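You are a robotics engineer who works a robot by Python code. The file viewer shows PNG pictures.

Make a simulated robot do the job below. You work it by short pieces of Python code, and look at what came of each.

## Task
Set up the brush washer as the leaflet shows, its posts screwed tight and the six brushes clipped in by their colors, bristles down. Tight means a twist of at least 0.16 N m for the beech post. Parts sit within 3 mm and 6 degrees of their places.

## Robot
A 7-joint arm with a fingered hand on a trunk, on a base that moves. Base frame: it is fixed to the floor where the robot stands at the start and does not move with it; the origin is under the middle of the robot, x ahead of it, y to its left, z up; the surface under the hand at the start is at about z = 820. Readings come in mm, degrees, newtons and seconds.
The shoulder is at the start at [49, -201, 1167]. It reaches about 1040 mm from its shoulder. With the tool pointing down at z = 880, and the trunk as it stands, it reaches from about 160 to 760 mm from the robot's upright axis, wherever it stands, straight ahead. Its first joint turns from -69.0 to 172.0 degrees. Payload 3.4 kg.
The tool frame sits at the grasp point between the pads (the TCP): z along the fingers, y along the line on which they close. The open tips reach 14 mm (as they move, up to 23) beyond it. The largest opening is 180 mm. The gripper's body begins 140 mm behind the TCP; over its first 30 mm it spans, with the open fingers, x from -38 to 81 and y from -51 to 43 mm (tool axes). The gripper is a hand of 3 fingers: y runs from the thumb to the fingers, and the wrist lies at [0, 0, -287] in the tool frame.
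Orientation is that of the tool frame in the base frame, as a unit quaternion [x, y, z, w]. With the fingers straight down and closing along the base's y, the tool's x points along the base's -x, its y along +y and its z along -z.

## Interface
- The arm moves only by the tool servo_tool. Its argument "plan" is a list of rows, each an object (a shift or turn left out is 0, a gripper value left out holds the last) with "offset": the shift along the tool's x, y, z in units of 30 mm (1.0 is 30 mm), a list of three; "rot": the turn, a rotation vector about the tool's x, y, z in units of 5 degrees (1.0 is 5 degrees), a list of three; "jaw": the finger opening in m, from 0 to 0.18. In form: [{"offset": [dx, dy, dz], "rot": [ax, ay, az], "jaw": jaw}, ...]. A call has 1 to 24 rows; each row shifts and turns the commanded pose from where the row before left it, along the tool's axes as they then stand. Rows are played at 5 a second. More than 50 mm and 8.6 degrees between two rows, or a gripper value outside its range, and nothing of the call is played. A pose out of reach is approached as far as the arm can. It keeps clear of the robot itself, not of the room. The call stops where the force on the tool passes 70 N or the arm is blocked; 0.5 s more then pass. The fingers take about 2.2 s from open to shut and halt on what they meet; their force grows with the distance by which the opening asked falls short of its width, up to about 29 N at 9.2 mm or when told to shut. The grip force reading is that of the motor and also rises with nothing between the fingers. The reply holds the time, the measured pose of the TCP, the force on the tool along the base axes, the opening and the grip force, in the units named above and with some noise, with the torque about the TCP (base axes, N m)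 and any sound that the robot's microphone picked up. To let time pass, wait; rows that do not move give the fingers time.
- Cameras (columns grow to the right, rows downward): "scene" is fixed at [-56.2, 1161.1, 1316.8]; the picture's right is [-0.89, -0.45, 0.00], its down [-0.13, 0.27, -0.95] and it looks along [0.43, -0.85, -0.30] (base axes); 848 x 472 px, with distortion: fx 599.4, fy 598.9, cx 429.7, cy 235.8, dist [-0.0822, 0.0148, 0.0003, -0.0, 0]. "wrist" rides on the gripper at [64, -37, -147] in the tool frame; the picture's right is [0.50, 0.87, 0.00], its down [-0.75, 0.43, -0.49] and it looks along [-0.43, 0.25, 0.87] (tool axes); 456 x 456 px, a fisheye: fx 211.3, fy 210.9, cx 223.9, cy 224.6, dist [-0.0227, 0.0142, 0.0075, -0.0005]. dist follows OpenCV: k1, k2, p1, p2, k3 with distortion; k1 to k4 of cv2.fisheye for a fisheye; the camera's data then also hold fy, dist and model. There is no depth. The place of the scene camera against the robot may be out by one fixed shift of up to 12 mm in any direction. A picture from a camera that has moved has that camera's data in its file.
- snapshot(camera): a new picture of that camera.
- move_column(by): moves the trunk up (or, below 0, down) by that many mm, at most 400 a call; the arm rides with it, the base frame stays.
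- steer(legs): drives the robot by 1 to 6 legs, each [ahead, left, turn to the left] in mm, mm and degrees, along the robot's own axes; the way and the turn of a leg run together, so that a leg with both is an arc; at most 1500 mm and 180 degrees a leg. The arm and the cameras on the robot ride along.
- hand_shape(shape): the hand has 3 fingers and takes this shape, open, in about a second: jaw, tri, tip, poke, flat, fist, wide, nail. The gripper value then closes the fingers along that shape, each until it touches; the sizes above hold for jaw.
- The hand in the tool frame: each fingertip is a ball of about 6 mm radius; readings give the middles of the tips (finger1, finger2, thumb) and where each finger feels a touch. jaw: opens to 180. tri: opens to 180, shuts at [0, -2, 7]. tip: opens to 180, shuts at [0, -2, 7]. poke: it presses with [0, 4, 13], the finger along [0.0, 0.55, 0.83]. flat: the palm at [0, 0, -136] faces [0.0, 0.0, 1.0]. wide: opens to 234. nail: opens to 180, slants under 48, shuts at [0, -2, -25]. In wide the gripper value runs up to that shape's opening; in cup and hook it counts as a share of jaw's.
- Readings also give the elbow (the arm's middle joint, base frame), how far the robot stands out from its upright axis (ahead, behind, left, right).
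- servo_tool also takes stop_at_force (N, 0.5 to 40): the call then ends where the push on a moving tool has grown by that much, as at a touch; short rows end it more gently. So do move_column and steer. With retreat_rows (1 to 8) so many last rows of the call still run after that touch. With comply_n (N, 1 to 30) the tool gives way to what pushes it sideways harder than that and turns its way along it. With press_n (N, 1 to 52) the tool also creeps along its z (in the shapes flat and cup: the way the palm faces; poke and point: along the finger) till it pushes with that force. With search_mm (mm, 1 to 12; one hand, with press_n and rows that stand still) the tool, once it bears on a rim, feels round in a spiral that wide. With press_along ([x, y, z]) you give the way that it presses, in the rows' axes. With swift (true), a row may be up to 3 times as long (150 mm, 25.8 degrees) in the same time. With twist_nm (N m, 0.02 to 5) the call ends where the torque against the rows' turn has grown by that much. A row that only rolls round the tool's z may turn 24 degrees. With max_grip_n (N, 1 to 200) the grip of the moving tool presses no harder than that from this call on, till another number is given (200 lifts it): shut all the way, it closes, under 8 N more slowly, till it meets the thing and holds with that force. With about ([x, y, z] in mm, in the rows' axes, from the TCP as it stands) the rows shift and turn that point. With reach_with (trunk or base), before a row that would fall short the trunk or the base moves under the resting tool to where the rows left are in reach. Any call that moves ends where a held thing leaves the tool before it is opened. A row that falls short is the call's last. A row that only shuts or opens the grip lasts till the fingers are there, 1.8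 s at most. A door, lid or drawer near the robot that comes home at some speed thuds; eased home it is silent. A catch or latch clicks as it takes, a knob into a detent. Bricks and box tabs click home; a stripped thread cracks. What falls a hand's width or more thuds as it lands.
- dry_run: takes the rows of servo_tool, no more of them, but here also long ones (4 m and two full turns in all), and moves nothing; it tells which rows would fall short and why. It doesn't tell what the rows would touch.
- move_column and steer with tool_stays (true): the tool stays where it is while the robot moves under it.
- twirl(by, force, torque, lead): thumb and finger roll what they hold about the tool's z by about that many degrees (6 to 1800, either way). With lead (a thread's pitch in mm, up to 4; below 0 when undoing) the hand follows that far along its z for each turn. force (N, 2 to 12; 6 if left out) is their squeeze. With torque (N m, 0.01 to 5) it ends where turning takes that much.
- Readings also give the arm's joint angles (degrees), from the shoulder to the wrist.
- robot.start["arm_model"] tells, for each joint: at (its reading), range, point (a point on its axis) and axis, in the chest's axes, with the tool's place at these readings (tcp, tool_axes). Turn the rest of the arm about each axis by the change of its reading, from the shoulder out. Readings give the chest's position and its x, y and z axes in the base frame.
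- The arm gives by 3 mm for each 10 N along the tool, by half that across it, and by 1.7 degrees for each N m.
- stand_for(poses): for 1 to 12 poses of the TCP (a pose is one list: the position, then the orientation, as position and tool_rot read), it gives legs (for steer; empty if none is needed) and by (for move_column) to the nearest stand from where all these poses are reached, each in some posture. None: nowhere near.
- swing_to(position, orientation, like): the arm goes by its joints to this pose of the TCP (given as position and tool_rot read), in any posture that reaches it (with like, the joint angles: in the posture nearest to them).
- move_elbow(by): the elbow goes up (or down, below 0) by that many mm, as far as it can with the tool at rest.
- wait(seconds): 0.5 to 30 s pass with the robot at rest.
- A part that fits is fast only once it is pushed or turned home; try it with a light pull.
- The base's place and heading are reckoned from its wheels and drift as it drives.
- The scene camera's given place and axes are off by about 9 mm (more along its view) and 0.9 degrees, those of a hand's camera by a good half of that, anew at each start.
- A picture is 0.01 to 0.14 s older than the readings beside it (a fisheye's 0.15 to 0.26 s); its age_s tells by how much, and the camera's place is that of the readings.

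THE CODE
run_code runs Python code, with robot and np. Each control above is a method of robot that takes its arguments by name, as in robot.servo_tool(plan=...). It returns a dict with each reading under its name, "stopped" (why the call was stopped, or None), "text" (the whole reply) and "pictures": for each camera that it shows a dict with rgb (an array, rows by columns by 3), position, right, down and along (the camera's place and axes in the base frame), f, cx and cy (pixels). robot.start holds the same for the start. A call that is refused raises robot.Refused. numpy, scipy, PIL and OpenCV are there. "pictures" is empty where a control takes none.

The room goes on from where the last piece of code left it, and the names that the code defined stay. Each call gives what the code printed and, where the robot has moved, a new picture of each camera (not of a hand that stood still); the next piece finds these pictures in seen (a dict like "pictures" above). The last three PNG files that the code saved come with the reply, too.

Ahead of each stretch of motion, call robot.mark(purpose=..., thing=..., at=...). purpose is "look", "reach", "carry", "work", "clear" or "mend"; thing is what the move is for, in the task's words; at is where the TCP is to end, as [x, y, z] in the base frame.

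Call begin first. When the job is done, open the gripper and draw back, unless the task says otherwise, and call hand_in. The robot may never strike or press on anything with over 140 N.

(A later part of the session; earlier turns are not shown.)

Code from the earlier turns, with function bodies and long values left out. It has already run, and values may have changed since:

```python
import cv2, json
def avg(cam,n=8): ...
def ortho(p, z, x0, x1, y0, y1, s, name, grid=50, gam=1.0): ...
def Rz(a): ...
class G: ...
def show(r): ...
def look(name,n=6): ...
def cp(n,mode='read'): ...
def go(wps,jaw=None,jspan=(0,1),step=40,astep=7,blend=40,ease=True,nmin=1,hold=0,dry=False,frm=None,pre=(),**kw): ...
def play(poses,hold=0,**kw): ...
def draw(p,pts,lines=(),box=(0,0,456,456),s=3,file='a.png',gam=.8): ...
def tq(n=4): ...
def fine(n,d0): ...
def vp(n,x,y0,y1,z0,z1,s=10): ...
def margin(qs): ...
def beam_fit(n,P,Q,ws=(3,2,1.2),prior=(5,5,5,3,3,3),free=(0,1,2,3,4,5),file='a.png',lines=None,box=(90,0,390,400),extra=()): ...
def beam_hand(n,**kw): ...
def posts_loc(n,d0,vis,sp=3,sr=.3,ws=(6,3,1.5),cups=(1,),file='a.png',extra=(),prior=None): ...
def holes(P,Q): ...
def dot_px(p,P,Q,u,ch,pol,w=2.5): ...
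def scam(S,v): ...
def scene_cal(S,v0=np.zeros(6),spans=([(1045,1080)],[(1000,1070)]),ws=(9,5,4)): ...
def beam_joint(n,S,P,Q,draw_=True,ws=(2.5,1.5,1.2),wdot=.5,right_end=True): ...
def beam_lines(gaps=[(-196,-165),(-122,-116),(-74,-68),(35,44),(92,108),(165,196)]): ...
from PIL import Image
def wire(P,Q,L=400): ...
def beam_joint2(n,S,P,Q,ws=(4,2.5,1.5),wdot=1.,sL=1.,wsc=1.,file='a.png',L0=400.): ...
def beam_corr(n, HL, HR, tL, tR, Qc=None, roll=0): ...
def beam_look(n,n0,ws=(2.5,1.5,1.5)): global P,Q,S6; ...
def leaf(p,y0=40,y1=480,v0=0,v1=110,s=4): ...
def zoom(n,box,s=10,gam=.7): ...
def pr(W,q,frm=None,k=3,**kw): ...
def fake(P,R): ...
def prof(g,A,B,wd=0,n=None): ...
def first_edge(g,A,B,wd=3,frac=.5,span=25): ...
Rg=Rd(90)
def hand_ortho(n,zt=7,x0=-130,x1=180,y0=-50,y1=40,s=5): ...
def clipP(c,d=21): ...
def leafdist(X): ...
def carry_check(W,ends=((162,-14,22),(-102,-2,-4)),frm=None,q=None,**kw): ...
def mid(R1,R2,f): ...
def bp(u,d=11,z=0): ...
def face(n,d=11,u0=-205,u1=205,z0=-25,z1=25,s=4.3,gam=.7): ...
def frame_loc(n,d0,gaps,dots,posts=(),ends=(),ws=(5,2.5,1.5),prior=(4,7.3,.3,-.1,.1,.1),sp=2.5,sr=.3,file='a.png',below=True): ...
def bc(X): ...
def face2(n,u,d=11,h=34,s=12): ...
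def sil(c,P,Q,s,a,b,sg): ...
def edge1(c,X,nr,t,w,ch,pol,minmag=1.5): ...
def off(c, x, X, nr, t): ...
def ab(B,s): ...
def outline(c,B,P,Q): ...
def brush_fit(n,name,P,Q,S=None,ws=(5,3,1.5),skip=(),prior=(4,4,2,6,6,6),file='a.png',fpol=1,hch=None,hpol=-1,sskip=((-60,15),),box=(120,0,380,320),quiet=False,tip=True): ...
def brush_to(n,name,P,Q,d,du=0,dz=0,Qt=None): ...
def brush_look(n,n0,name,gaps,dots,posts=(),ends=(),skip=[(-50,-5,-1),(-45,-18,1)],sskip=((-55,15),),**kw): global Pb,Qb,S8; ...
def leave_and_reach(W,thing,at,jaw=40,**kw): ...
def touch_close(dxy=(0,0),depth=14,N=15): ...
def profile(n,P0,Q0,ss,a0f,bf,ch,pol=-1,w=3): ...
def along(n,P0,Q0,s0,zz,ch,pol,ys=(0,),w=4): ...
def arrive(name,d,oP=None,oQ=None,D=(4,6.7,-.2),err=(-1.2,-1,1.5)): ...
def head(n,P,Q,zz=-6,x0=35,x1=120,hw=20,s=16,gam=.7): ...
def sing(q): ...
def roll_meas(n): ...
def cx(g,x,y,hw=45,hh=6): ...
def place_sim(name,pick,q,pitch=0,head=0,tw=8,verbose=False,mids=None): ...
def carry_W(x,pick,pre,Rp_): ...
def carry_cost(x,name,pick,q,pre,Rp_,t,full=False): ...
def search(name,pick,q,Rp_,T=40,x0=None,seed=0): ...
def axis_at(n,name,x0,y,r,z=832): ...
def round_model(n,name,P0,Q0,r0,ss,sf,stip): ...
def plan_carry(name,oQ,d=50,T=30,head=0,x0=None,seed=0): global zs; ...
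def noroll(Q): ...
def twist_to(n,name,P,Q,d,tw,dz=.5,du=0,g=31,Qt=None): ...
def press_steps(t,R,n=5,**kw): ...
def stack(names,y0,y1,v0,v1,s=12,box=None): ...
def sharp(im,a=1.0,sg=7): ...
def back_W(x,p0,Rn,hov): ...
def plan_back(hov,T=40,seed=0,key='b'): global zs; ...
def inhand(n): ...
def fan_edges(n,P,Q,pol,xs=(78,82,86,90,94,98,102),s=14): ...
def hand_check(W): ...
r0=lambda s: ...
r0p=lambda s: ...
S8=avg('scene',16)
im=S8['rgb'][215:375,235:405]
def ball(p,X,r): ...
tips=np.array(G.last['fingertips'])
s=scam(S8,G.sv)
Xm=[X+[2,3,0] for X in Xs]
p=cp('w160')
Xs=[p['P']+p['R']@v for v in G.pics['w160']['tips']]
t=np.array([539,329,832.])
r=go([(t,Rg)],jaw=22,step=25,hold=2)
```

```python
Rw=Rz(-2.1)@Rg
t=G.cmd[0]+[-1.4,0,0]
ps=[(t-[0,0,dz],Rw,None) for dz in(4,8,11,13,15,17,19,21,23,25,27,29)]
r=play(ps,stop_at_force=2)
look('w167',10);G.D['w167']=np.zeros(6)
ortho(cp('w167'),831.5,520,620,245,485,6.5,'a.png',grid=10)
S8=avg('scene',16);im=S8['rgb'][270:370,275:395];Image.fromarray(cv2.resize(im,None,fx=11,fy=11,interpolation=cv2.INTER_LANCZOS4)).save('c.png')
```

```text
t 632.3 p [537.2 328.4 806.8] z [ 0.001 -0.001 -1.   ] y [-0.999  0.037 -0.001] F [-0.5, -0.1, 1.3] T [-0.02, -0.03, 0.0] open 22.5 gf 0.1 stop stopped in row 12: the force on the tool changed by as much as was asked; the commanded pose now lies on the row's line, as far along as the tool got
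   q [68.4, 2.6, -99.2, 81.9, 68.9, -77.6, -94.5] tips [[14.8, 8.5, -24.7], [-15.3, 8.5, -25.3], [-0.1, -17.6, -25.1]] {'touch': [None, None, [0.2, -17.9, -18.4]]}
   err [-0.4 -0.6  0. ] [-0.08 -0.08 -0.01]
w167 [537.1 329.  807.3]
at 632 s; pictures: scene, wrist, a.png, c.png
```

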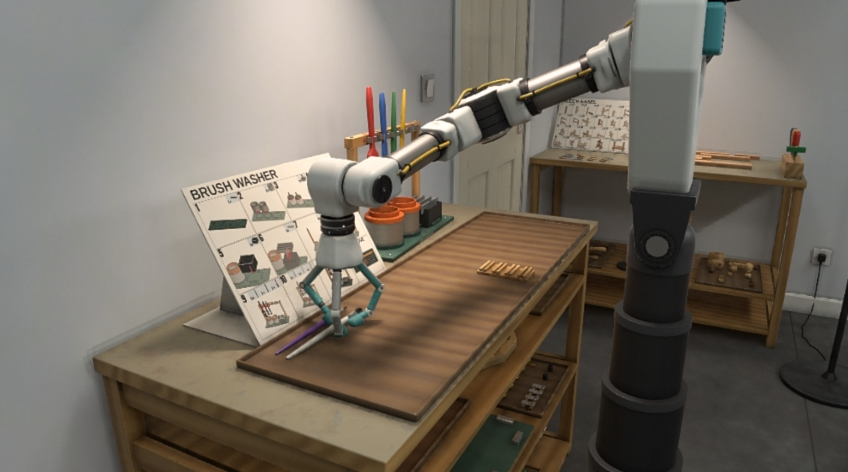

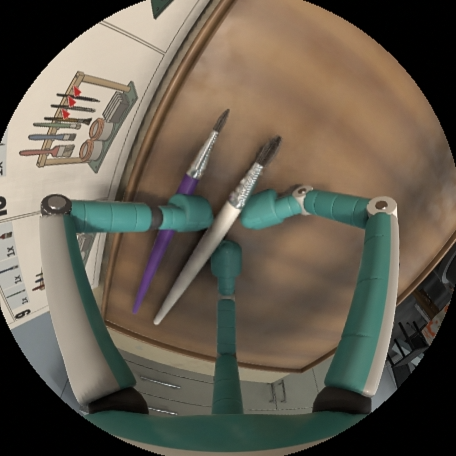

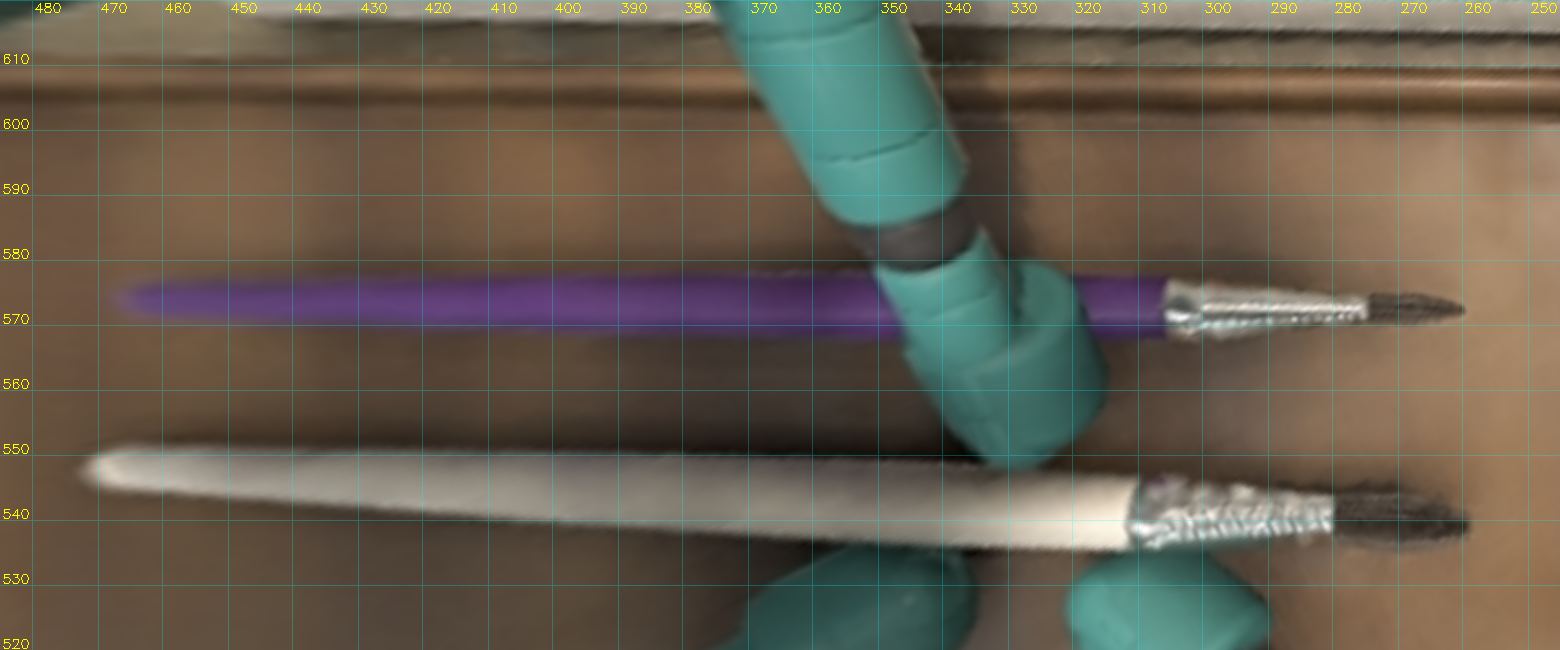

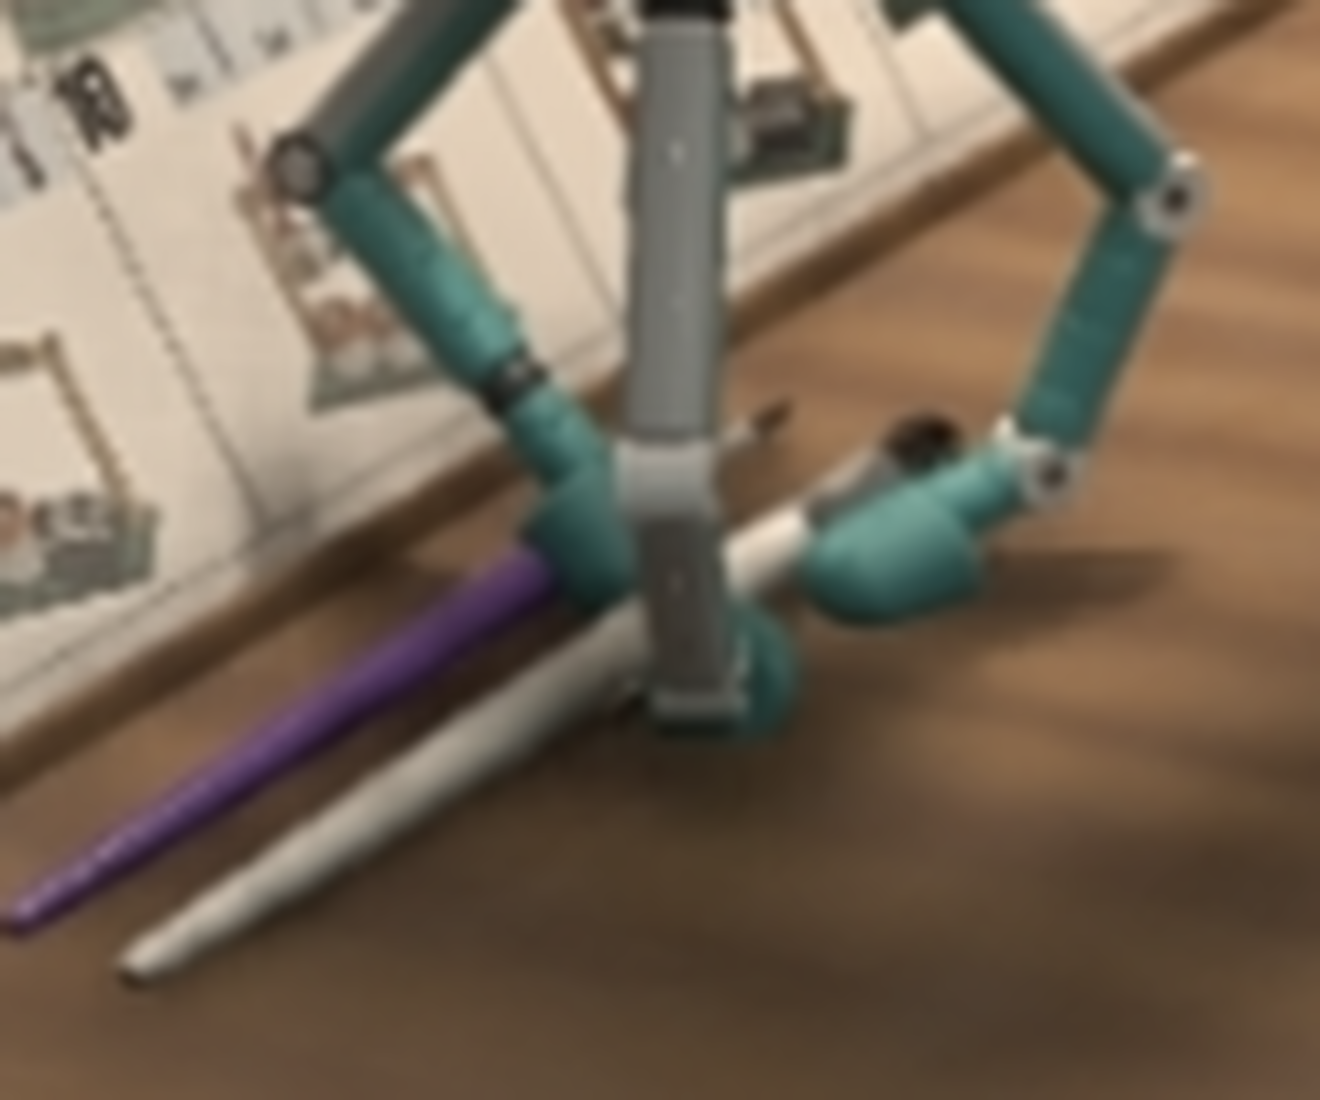

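```python
b0=G.cmd[0].copy();ZT=b0[2]
robot.mark(purpose='mend',thing='white brush',at=[531,343.5,816.5])
ps=[(b0+v,Rw,None) for v in([0,3,4.5],[-1,8,10],[-4.5,13,13],[-6,14.5,12.5],[-6,14.5,11.3],[-6,14.5,10.2],[-6,14.5,9.2],[-6,14.5,8.2],[-6,14.5,7.2],[-6,14.5,6.2])]
r=play(ps,stop_at_force=1.8)
look('w168',10);G.D['w168']=np.zeros(6)
ortho(cp('w168'),831.5,510,590,245,485,6.5,'a.png',grid=10)
print(G.cmd[0]-b0)
```

```text
t 635.4 p [533.4 345.5 815.8] z [ 0.001 -0.001 -1.   ] y [-0.999  0.037 -0.001] F [1.5, 0.8, 3.5] T [-0.02, 0.02, 0.01] open 21.3 gf 0.1 stop stopped in row 10: the force on the tool changed by as much as was asked; the commanded pose now lies on the row's line, as far along as the tool got
   q [68.6, 1.0, -98.8, 81.5, 69.1, -78.5, -93.5] tips [[14.8, 8.5, -24.7], [-15.3, 8.5, -25.3], [-0.4, -17.2, -24.0]] {'touch': [None, None, [0.4, -14.5, -21.7]]}
   err [1.8 2.  0. ] [-0.08 -0.08 -0.01]
w168 [533.6 344.3 814. ]
[-6.  14.5  9. ]
at 635 s; pictures: scene, wrist, a.png
```

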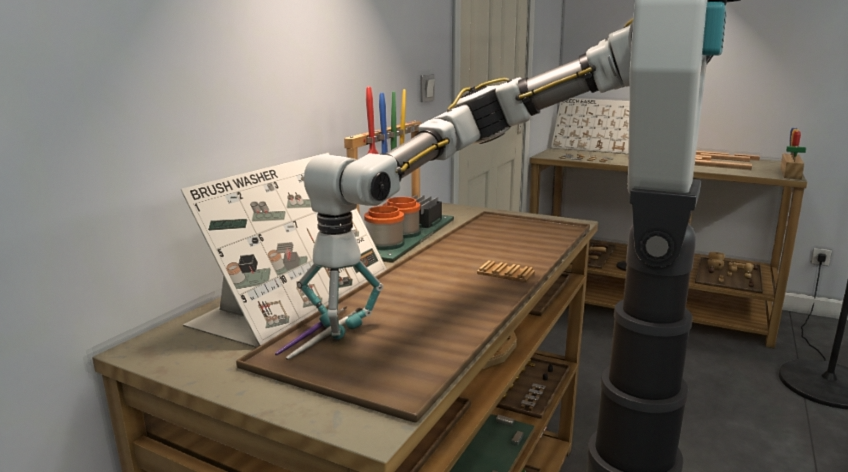

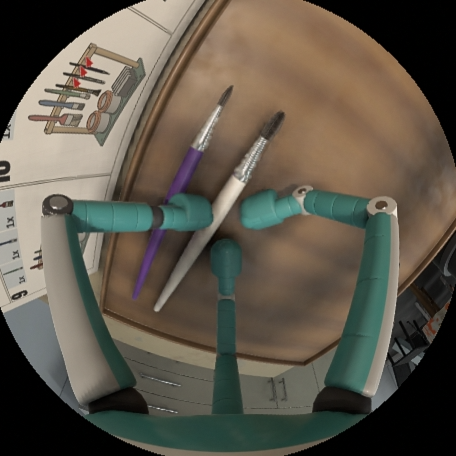

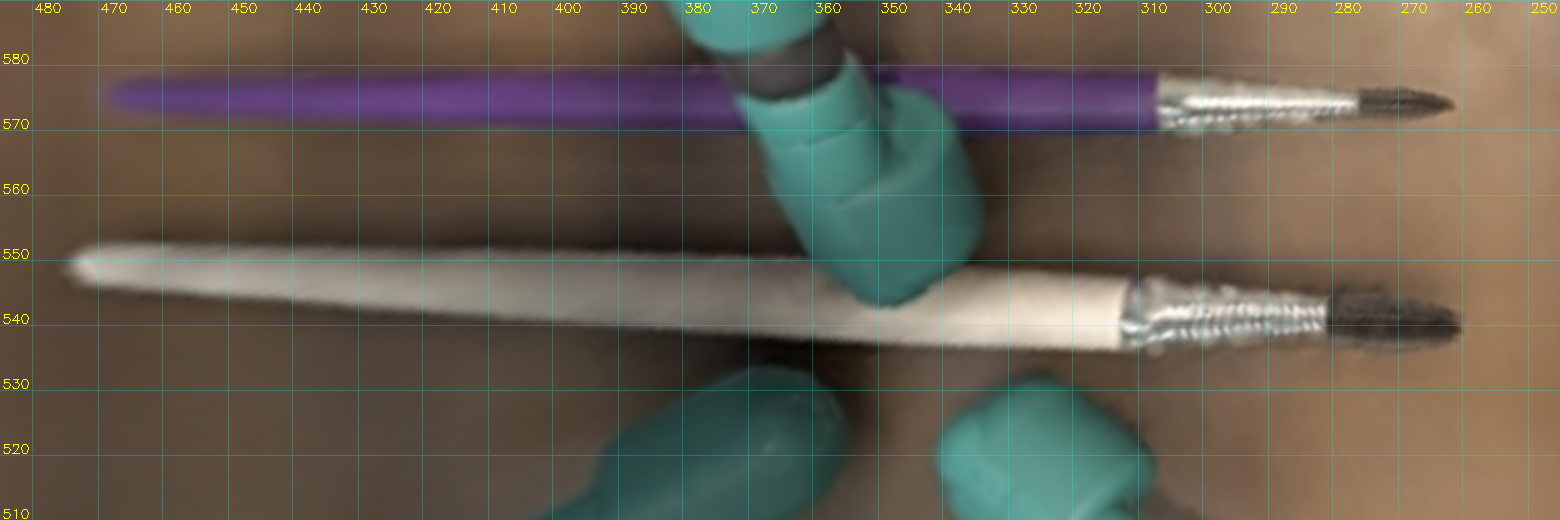

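```python
b1=G.cmd[0].copy();ey=Rw[:,1]
def arc(b,b0_): 
    b,b0_=np.radians(b),np.radians(b0_);return ey*(12*(b0_-b)+12*(np.sin(b0_)-np.sin(b)))+np.array([0,0,12*(np.cos(b)-np.cos(b0_))])
ps=[(b1+arc(b,40)+[0,0,.3],Rw,None) for b in np.linspace(40,-18,11)[1:]]
robot.mark(purpose='mend',thing='white brush',at=[float(x) for x in ps[-1][0]])
r=play(ps,hold=1,press_n=2)
look('w169',10);G.D['w169']=np.zeros(6)
ortho(cp('w169'),831.5,510,590,245,485,6.5,'a.png',grid=10)
```

```text
t 638.0 p [508.8 344.7 813. ] z [-0.    -0.003 -1.   ] y [-0.999  0.037 -0.   ] F [0.3, -0.3, 0.1] T [0.02, -0.01, -0.02] open 21.5 gf 0.1 stop None
   q [67.9, 2.1, -99.3, 86.2, 67.7, -79.3, -89.8] tips [[14.8, 8.5, -24.7], [-15.3, 8.5, -25.3], [0.1, -18.4, -23.7]] {'touch': [None, None, [-0.1, -12.4, -20.0]]}
   err [0. 0. 0.] [0. 0. 0.]
w169 [508.4 343.9 813.9]
at 638 s; pictures: scene, wrist, a.png
```

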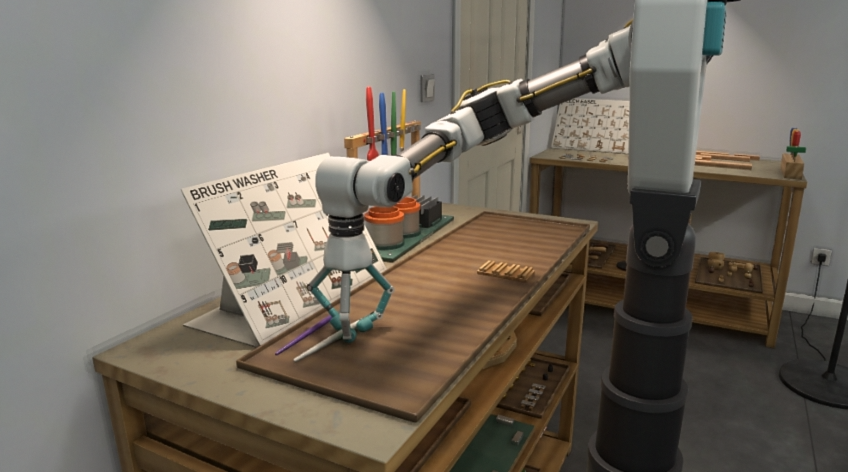

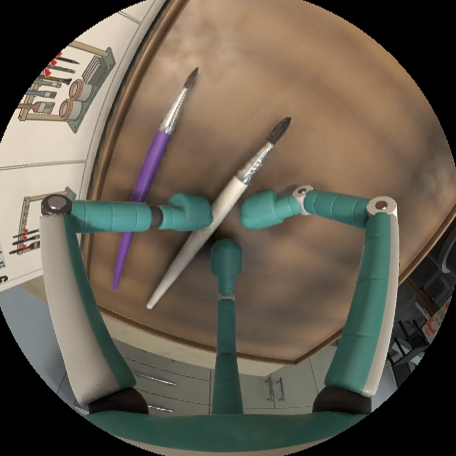

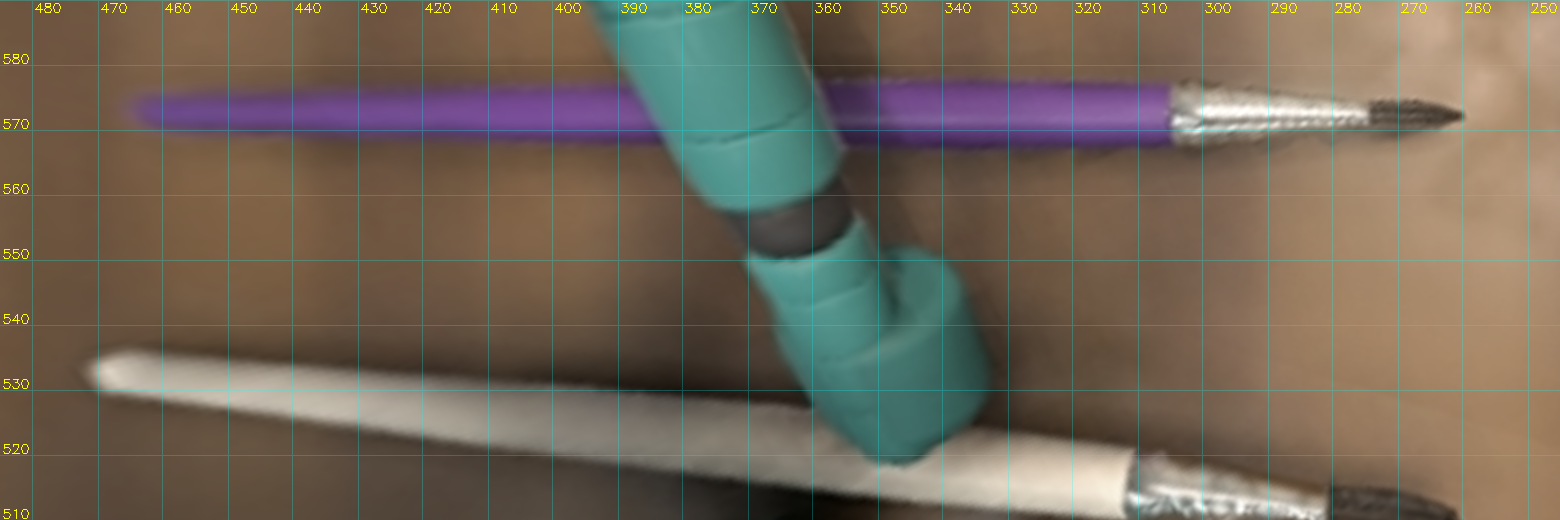

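```python
b1=G.cmd[0].copy();Rw=Rz(-6.3)@Rg;ey=Rw[:,1]
robot.mark(purpose='mend',thing='white brush',at=[float(x) for x in b1+ey*10+[0,0,2.5]])
ps=[(b1+ey*s+[0,2*min(s/10,1),z],mid(G.cmd[1],Rw,min(1,s/10)),None) for s,z in((.5,3.5),(5,5.5),(10,5.5),(10,4.5),(10,3.5),(10,2.5),(10,1.5),(10,.5),(10,-.5))]
r=play(ps,stop_at_force=1.8)
look('w170',10);G.D['w170']=np.zeros(6)
Image.fromarray(hand_ortho('w170',zt=-12,x0=-140,x1=100,y0=-35,y1=10,s=6.5)).save('a.png')
ims=[ortho(cp(n),833,x0,x0+26,252,318,20,None,grid=100,gam=.7) for n,x0 in(('w167',528),('w169',499),('w170',499))]
Image.fromarray(np.concatenate(ims,0)).save('b.png')
print(G.cmd[0]-b1)
```

```text
t 639.8 p [497.4 348.5 820.7] z [ 0.  0. -1.] y [-0.994  0.11   0.   ] F [0.6, 0.6, 1.8] T [-0.05, -0.07, -0.01] open 21.6 gf 0.0 stop stopped in row 7: the force on the tool changed by as much as was asked; the commanded pose now lies on the row's line, as far along as the tool got
   q [67.6, 2.5, -98.7, 88.6, 67.0, -80.4, -84.1] tips [[14.8, 8.5, -24.7], [-15.3, 8.5, -25.3], [0.2, -16.6, -24.5]] {'touch': [None, None, [1.1, -16.4, -16.8]]}
   err [-1.5  0.7  0. ] [-0.   -0.   -0.02]
w170 [498.3 348.  820. ]
[-9.93960955  3.09734311  7.7       ]
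at 640 s; pictures: scene, wrist, a.png, b.png
```

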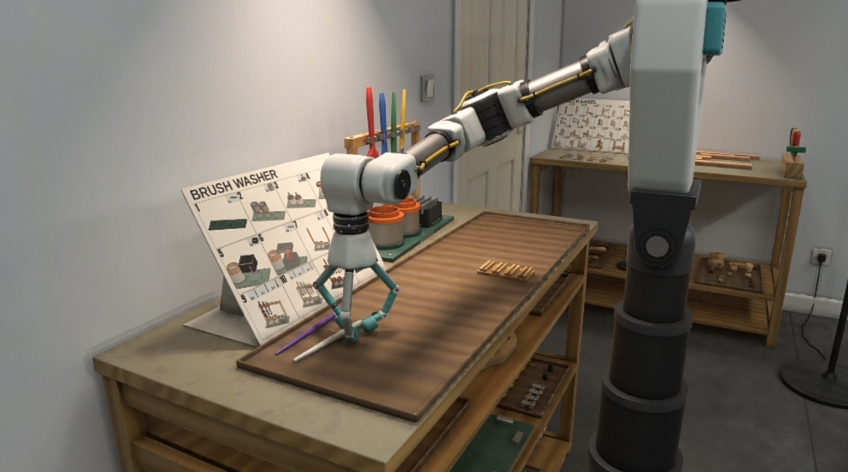

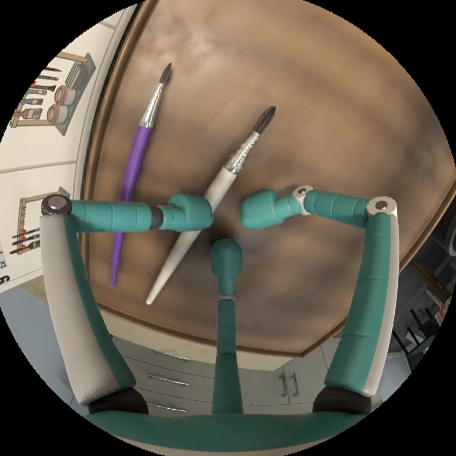

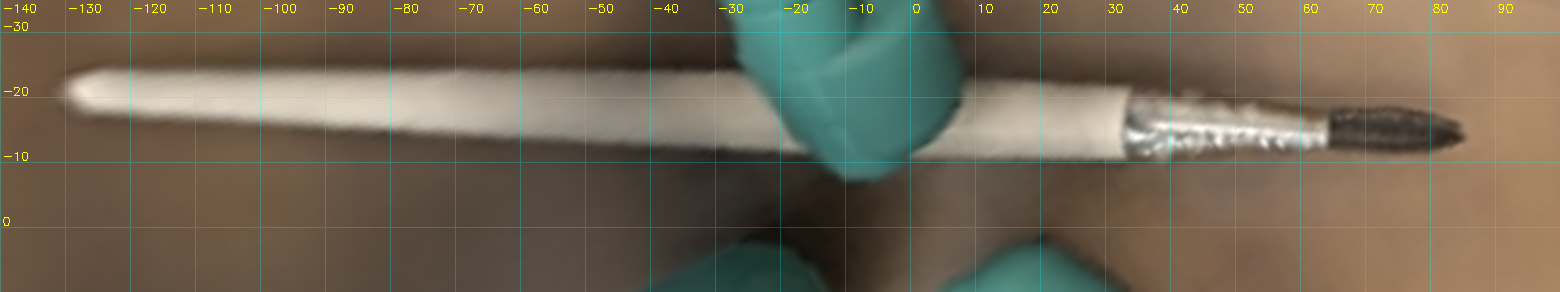

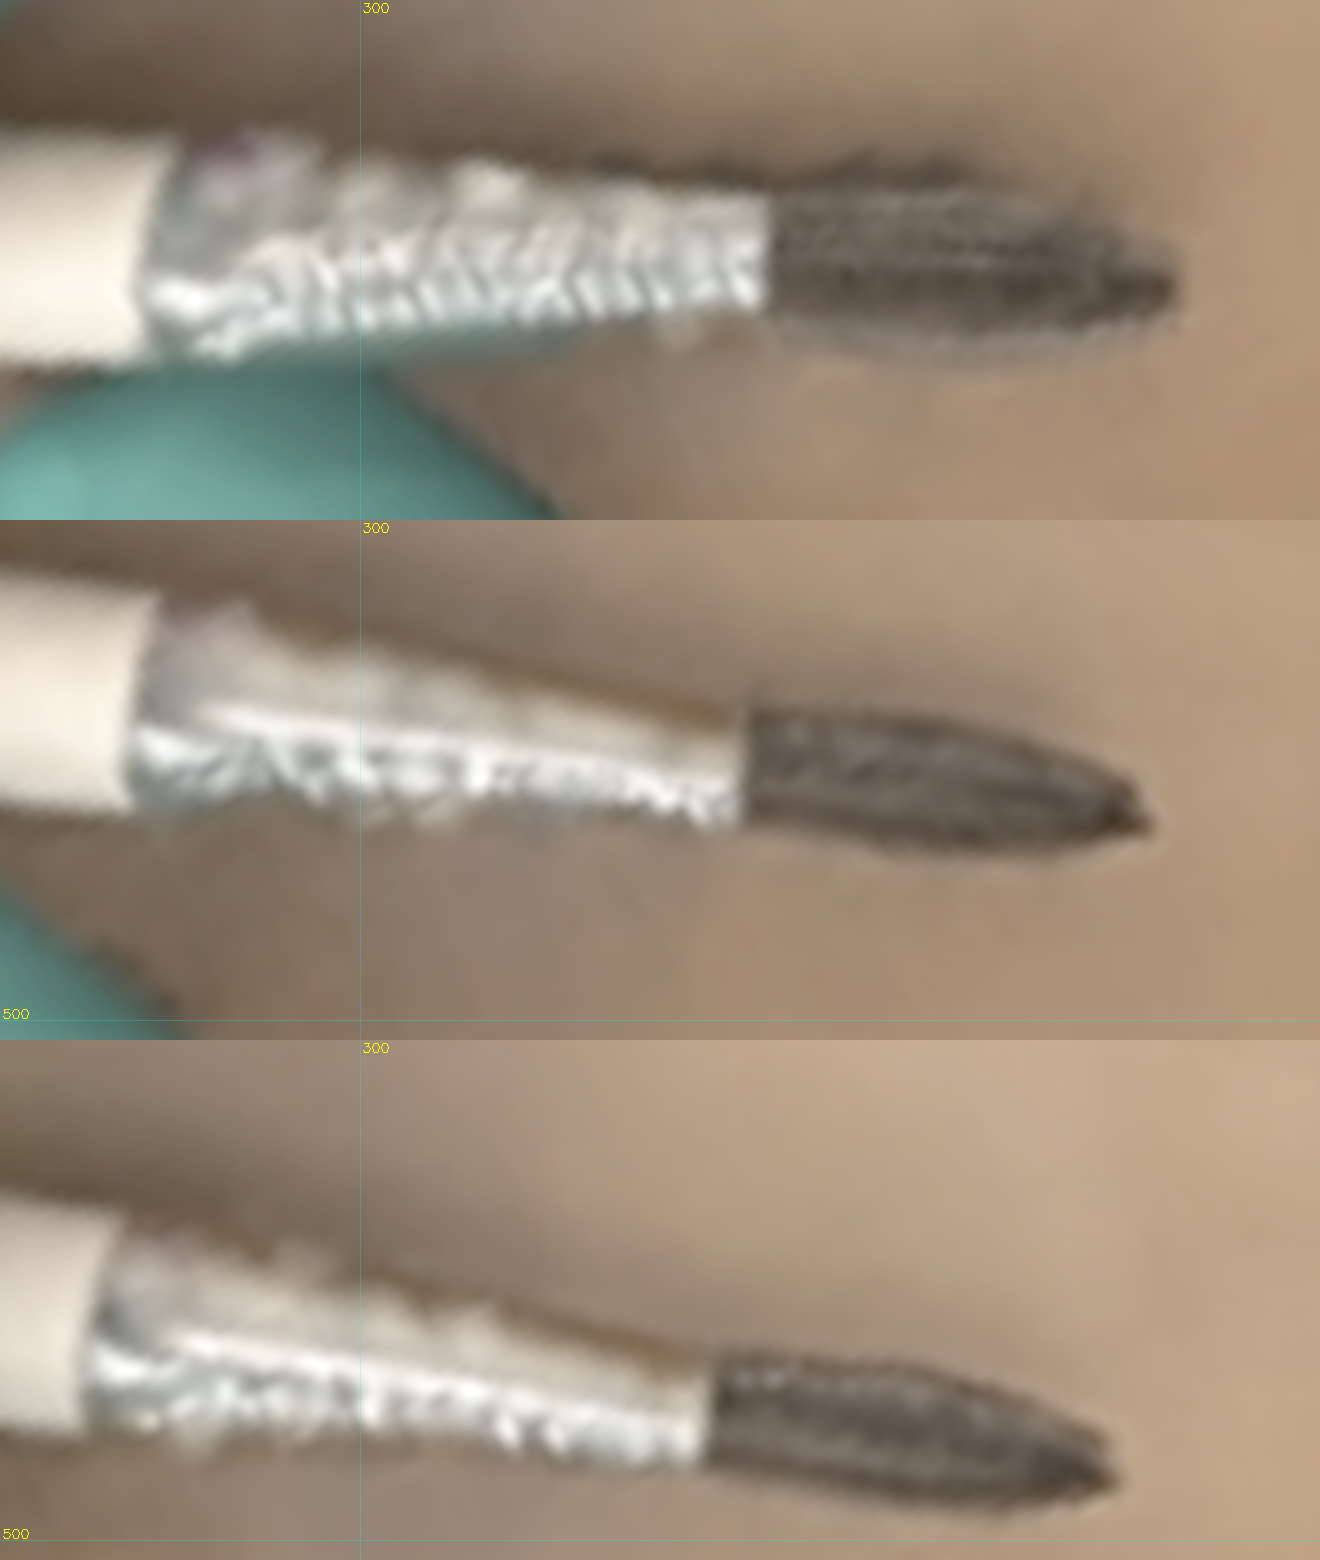

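```python
b1=G.cmd[0].copy();Rw=G.cmd[1];ey=Rz(-2.5)@Rw[:,1]
ps=[(b1+arc(b,-3),Rw,None) for b in np.linspace(-3,19,6)[1:]]
robot.mark(purpose='mend',thing='white brush',at=[float(x) for x in ps[-1][0]])
r=play(ps,hold=2,press_n=2)
look('w171',10);G.D['w171']=np.zeros(6)
Image.fromarray(np.concatenate([hand_ortho(n,zt=-12,x0=-140,x1=100,y0=-35,y1=10,s=6.5) for n in('w170','w171')],0)).save('a.png')
ims=[ortho(cp(n),833,x0,x0+26,252,318,20,None,grid=100,gam=.7) for n,x0 in(('w170',499),('w171',502))]
Image.fromarray(np.concatenate(ims,0)).save('b.png')
```

```text
t 641.6 p [507.1 347.6 820.1] z [-0.001  0.001 -1.   ] y [-0.994  0.11   0.001] F [-0.1, -0.2, -0.2] T [-0.02, 0.01, 0.0] open 22.3 gf 0.0 stop None
   q [67.7, 2.2, -98.4, 86.8, 67.5, -80.1, -85.6] tips [[14.8, 8.5, -24.7], [-15.3, 8.5, -25.3], [-0.5, -18.5, -25.0]] {'mean force': [0.26, 0.12, 0.85]}
   err [0. 0. 0.] [0. 0. 0.]
w171 [508.1 345.6 818.3]
at 642 s; pictures: scene, wrist, a.png, b.png
```

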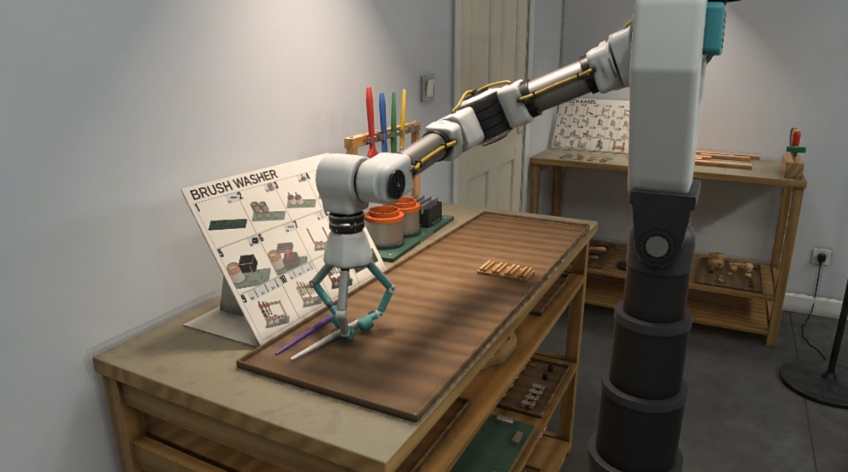

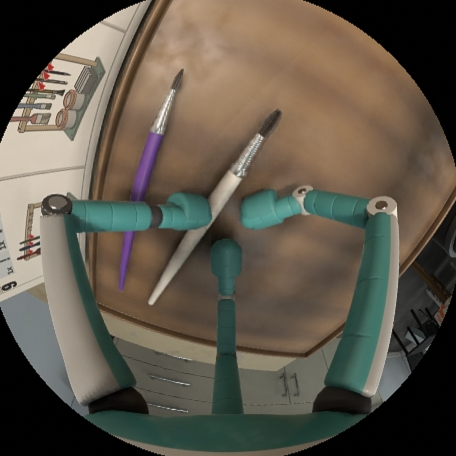

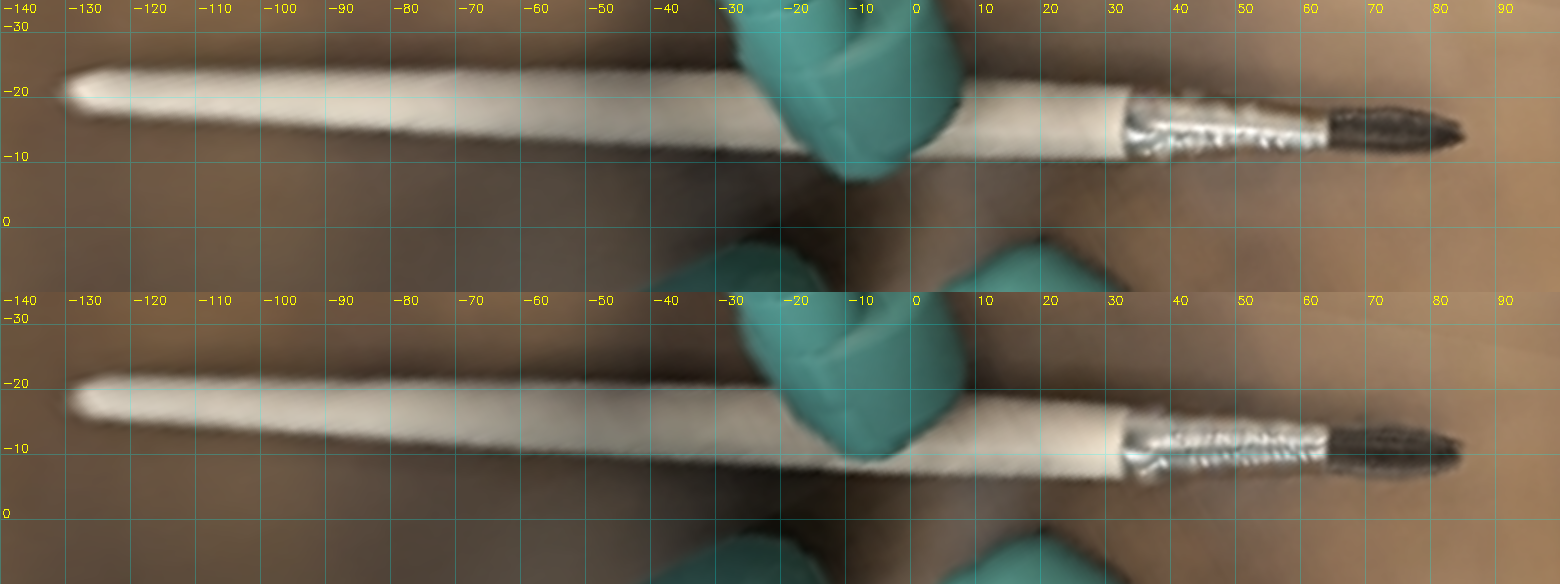

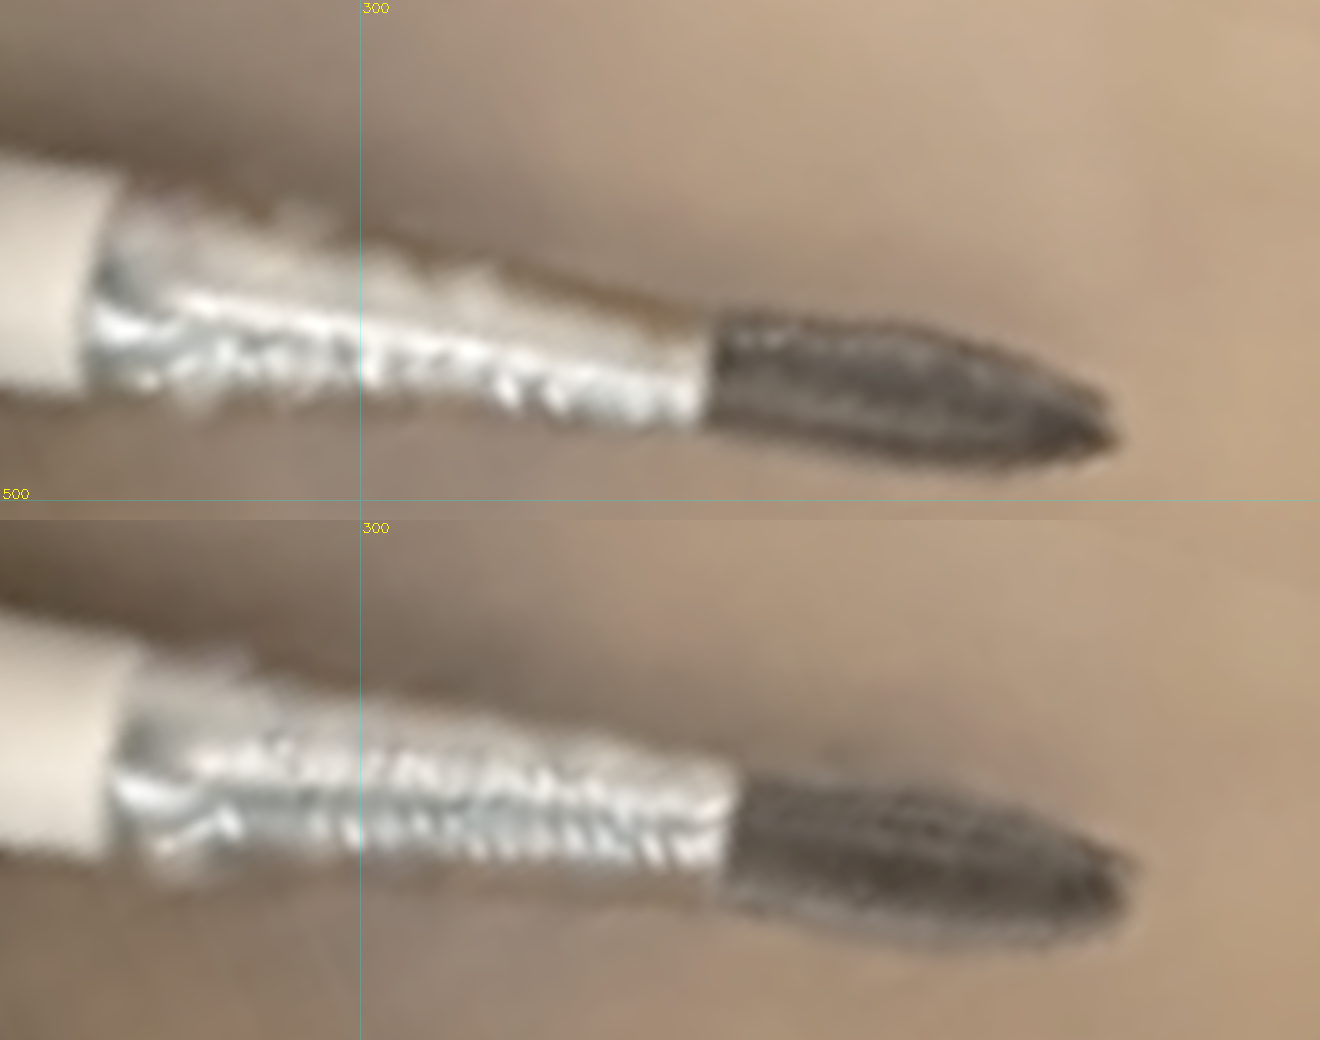

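```python
b1=G.cmd[0].copy()
robot.mark(purpose='mend',thing='white brush',at=[float(x) for x in b1+ey*-1.5])
ps=[(b1+ey*s+[0,0,z],Rw,None) for s,z in((.5,3),(4.5,4),(7.8,3.6),(7.8,2.6),(7.8,1.6),(7.8,.6),(7.8,-.4),(7.8,-1.4),(7.8,-2.4))]
r=play(ps,stop_at_force=1.8)
look('w172',10);G.D['w172']=np.zeros(6)
Image.fromarray(np.concatenate([hand_ortho(n,zt=-12,x0=-140,x1=100,y0=-35,y1=10,s=6.5) for n in('w171','w172')],0)).save('a.png')
```

```text
t 644.3 p [498.9 348.2 817.4] z [ 0.  0. -1.] y [-0.994  0.11   0.   ] F [-0.2, -1.3, 1.2] T [0.02, -0.04, 0.02] open 22.3 gf 0.0 stop stopped in row 9: the force on the tool changed by as much as was asked; the commanded pose now lies on the row's line, as far along as the tool got
   q [67.4, 2.4, -98.6, 88.2, 66.8, -80.4, -84.3] tips [[14.8, 8.5, -24.7], [-15.3, 8.5, -25.3], [-0.3, -17.2, -24.8]] {'touch': [None, None, [1.3, -18.2, -18.9]]}
   err [-0.5 -0.6  0. ] [-0.   -0.   -0.02]
w172 [499.2 346.7 818.2]
at 645 s; pictures: scene, wrist, a.png
```

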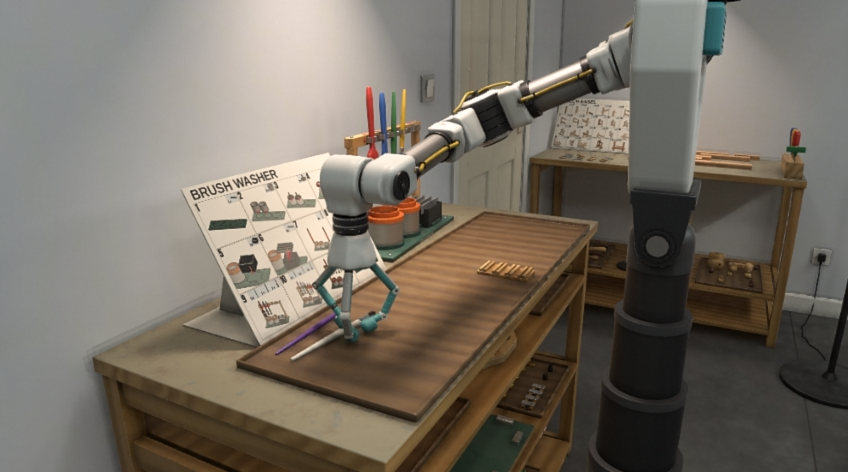

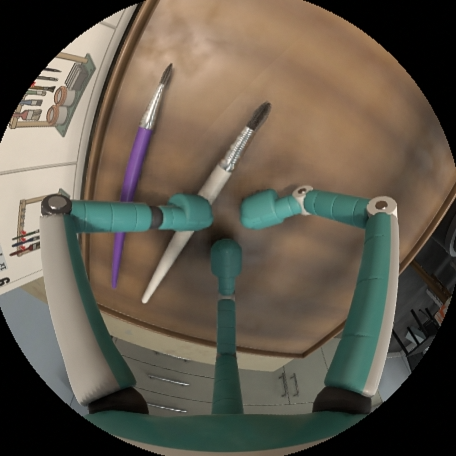

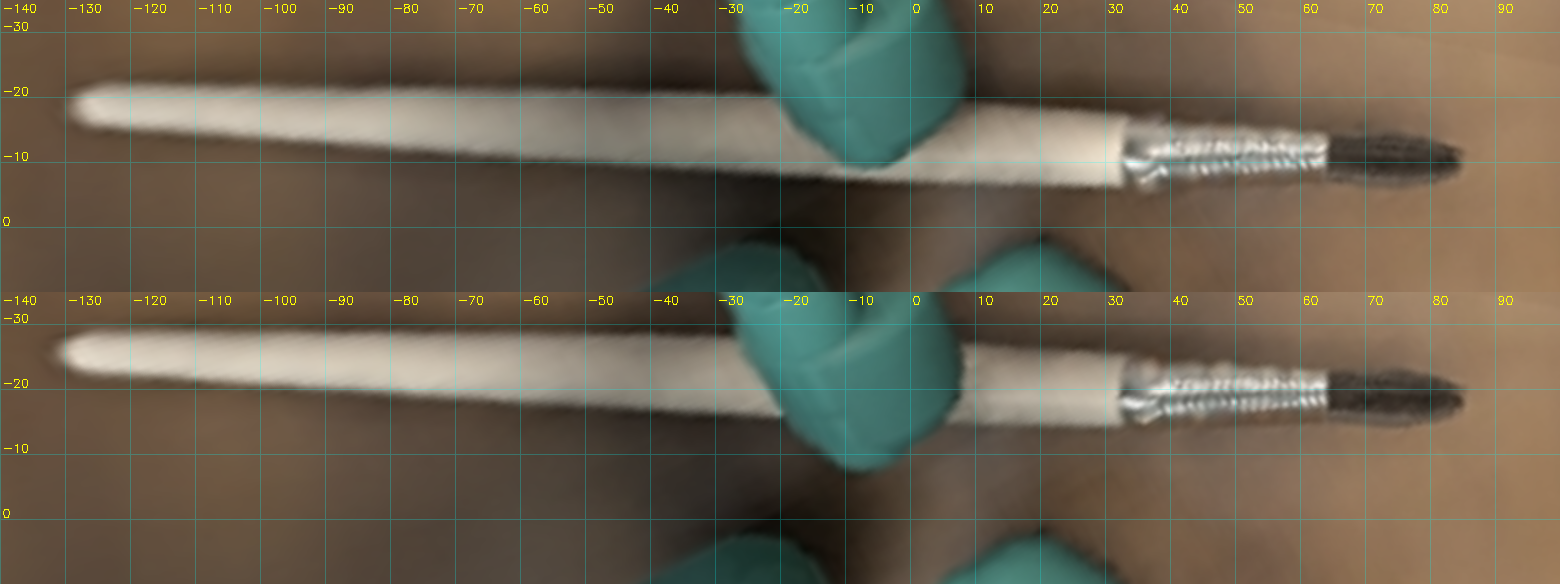

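```python
b1=G.cmd[0].copy()
ps=[(b1+arc(b,-20),Rw,None) for b in np.linspace(-20,1.5,6)[1:]]
robot.mark(purpose='mend',thing='white brush',at=[float(x) for x in ps[-1][0]])
r=play(ps,hold=2,press_n=2)
look('w173',10);G.D['w173']=np.zeros(6)
Image.fromarray(np.concatenate([hand_ortho(n,zt=-12,x0=-140,x1=100,y0=-35,y1=10,s=6.5) for n in('w172','w173')],0)).save('a.png')
ims=[ortho(cp(n),833,x0,x0+26,252,318,20,None,grid=100,gam=.7) for n,x0 in(('w160',531),('w173',506))]
Image.fromarray(np.concatenate(ims,0)).save('b.png')
```

```text
t 646.7 p [506.2 346.5 820.1] z [ 0.  0. -1.] y [-0.994  0.11   0.   ] F [0.6, -0.3, 3.2] T [-0.02, -0.06, 0.0] open 22.5 gf 0.1 stop None
   q [67.7, 2.3, -98.2, 86.9, 67.4, -80.3, -85.6] tips [[14.8, 8.5, -24.7], [-15.3, 8.5, -25.3], [0.2, -18.6, -24.3]] {'mean force': [-0.17, 0.36, 3.42], 'touch': [None, None, [0.5, -18.0, -16.8]]}
   err [0. 0. 0.] [0. 0. 0.]
w173 [506.  345.3 820. ]
at 647 s; pictures: scene, wrist, a.png, b.png
```

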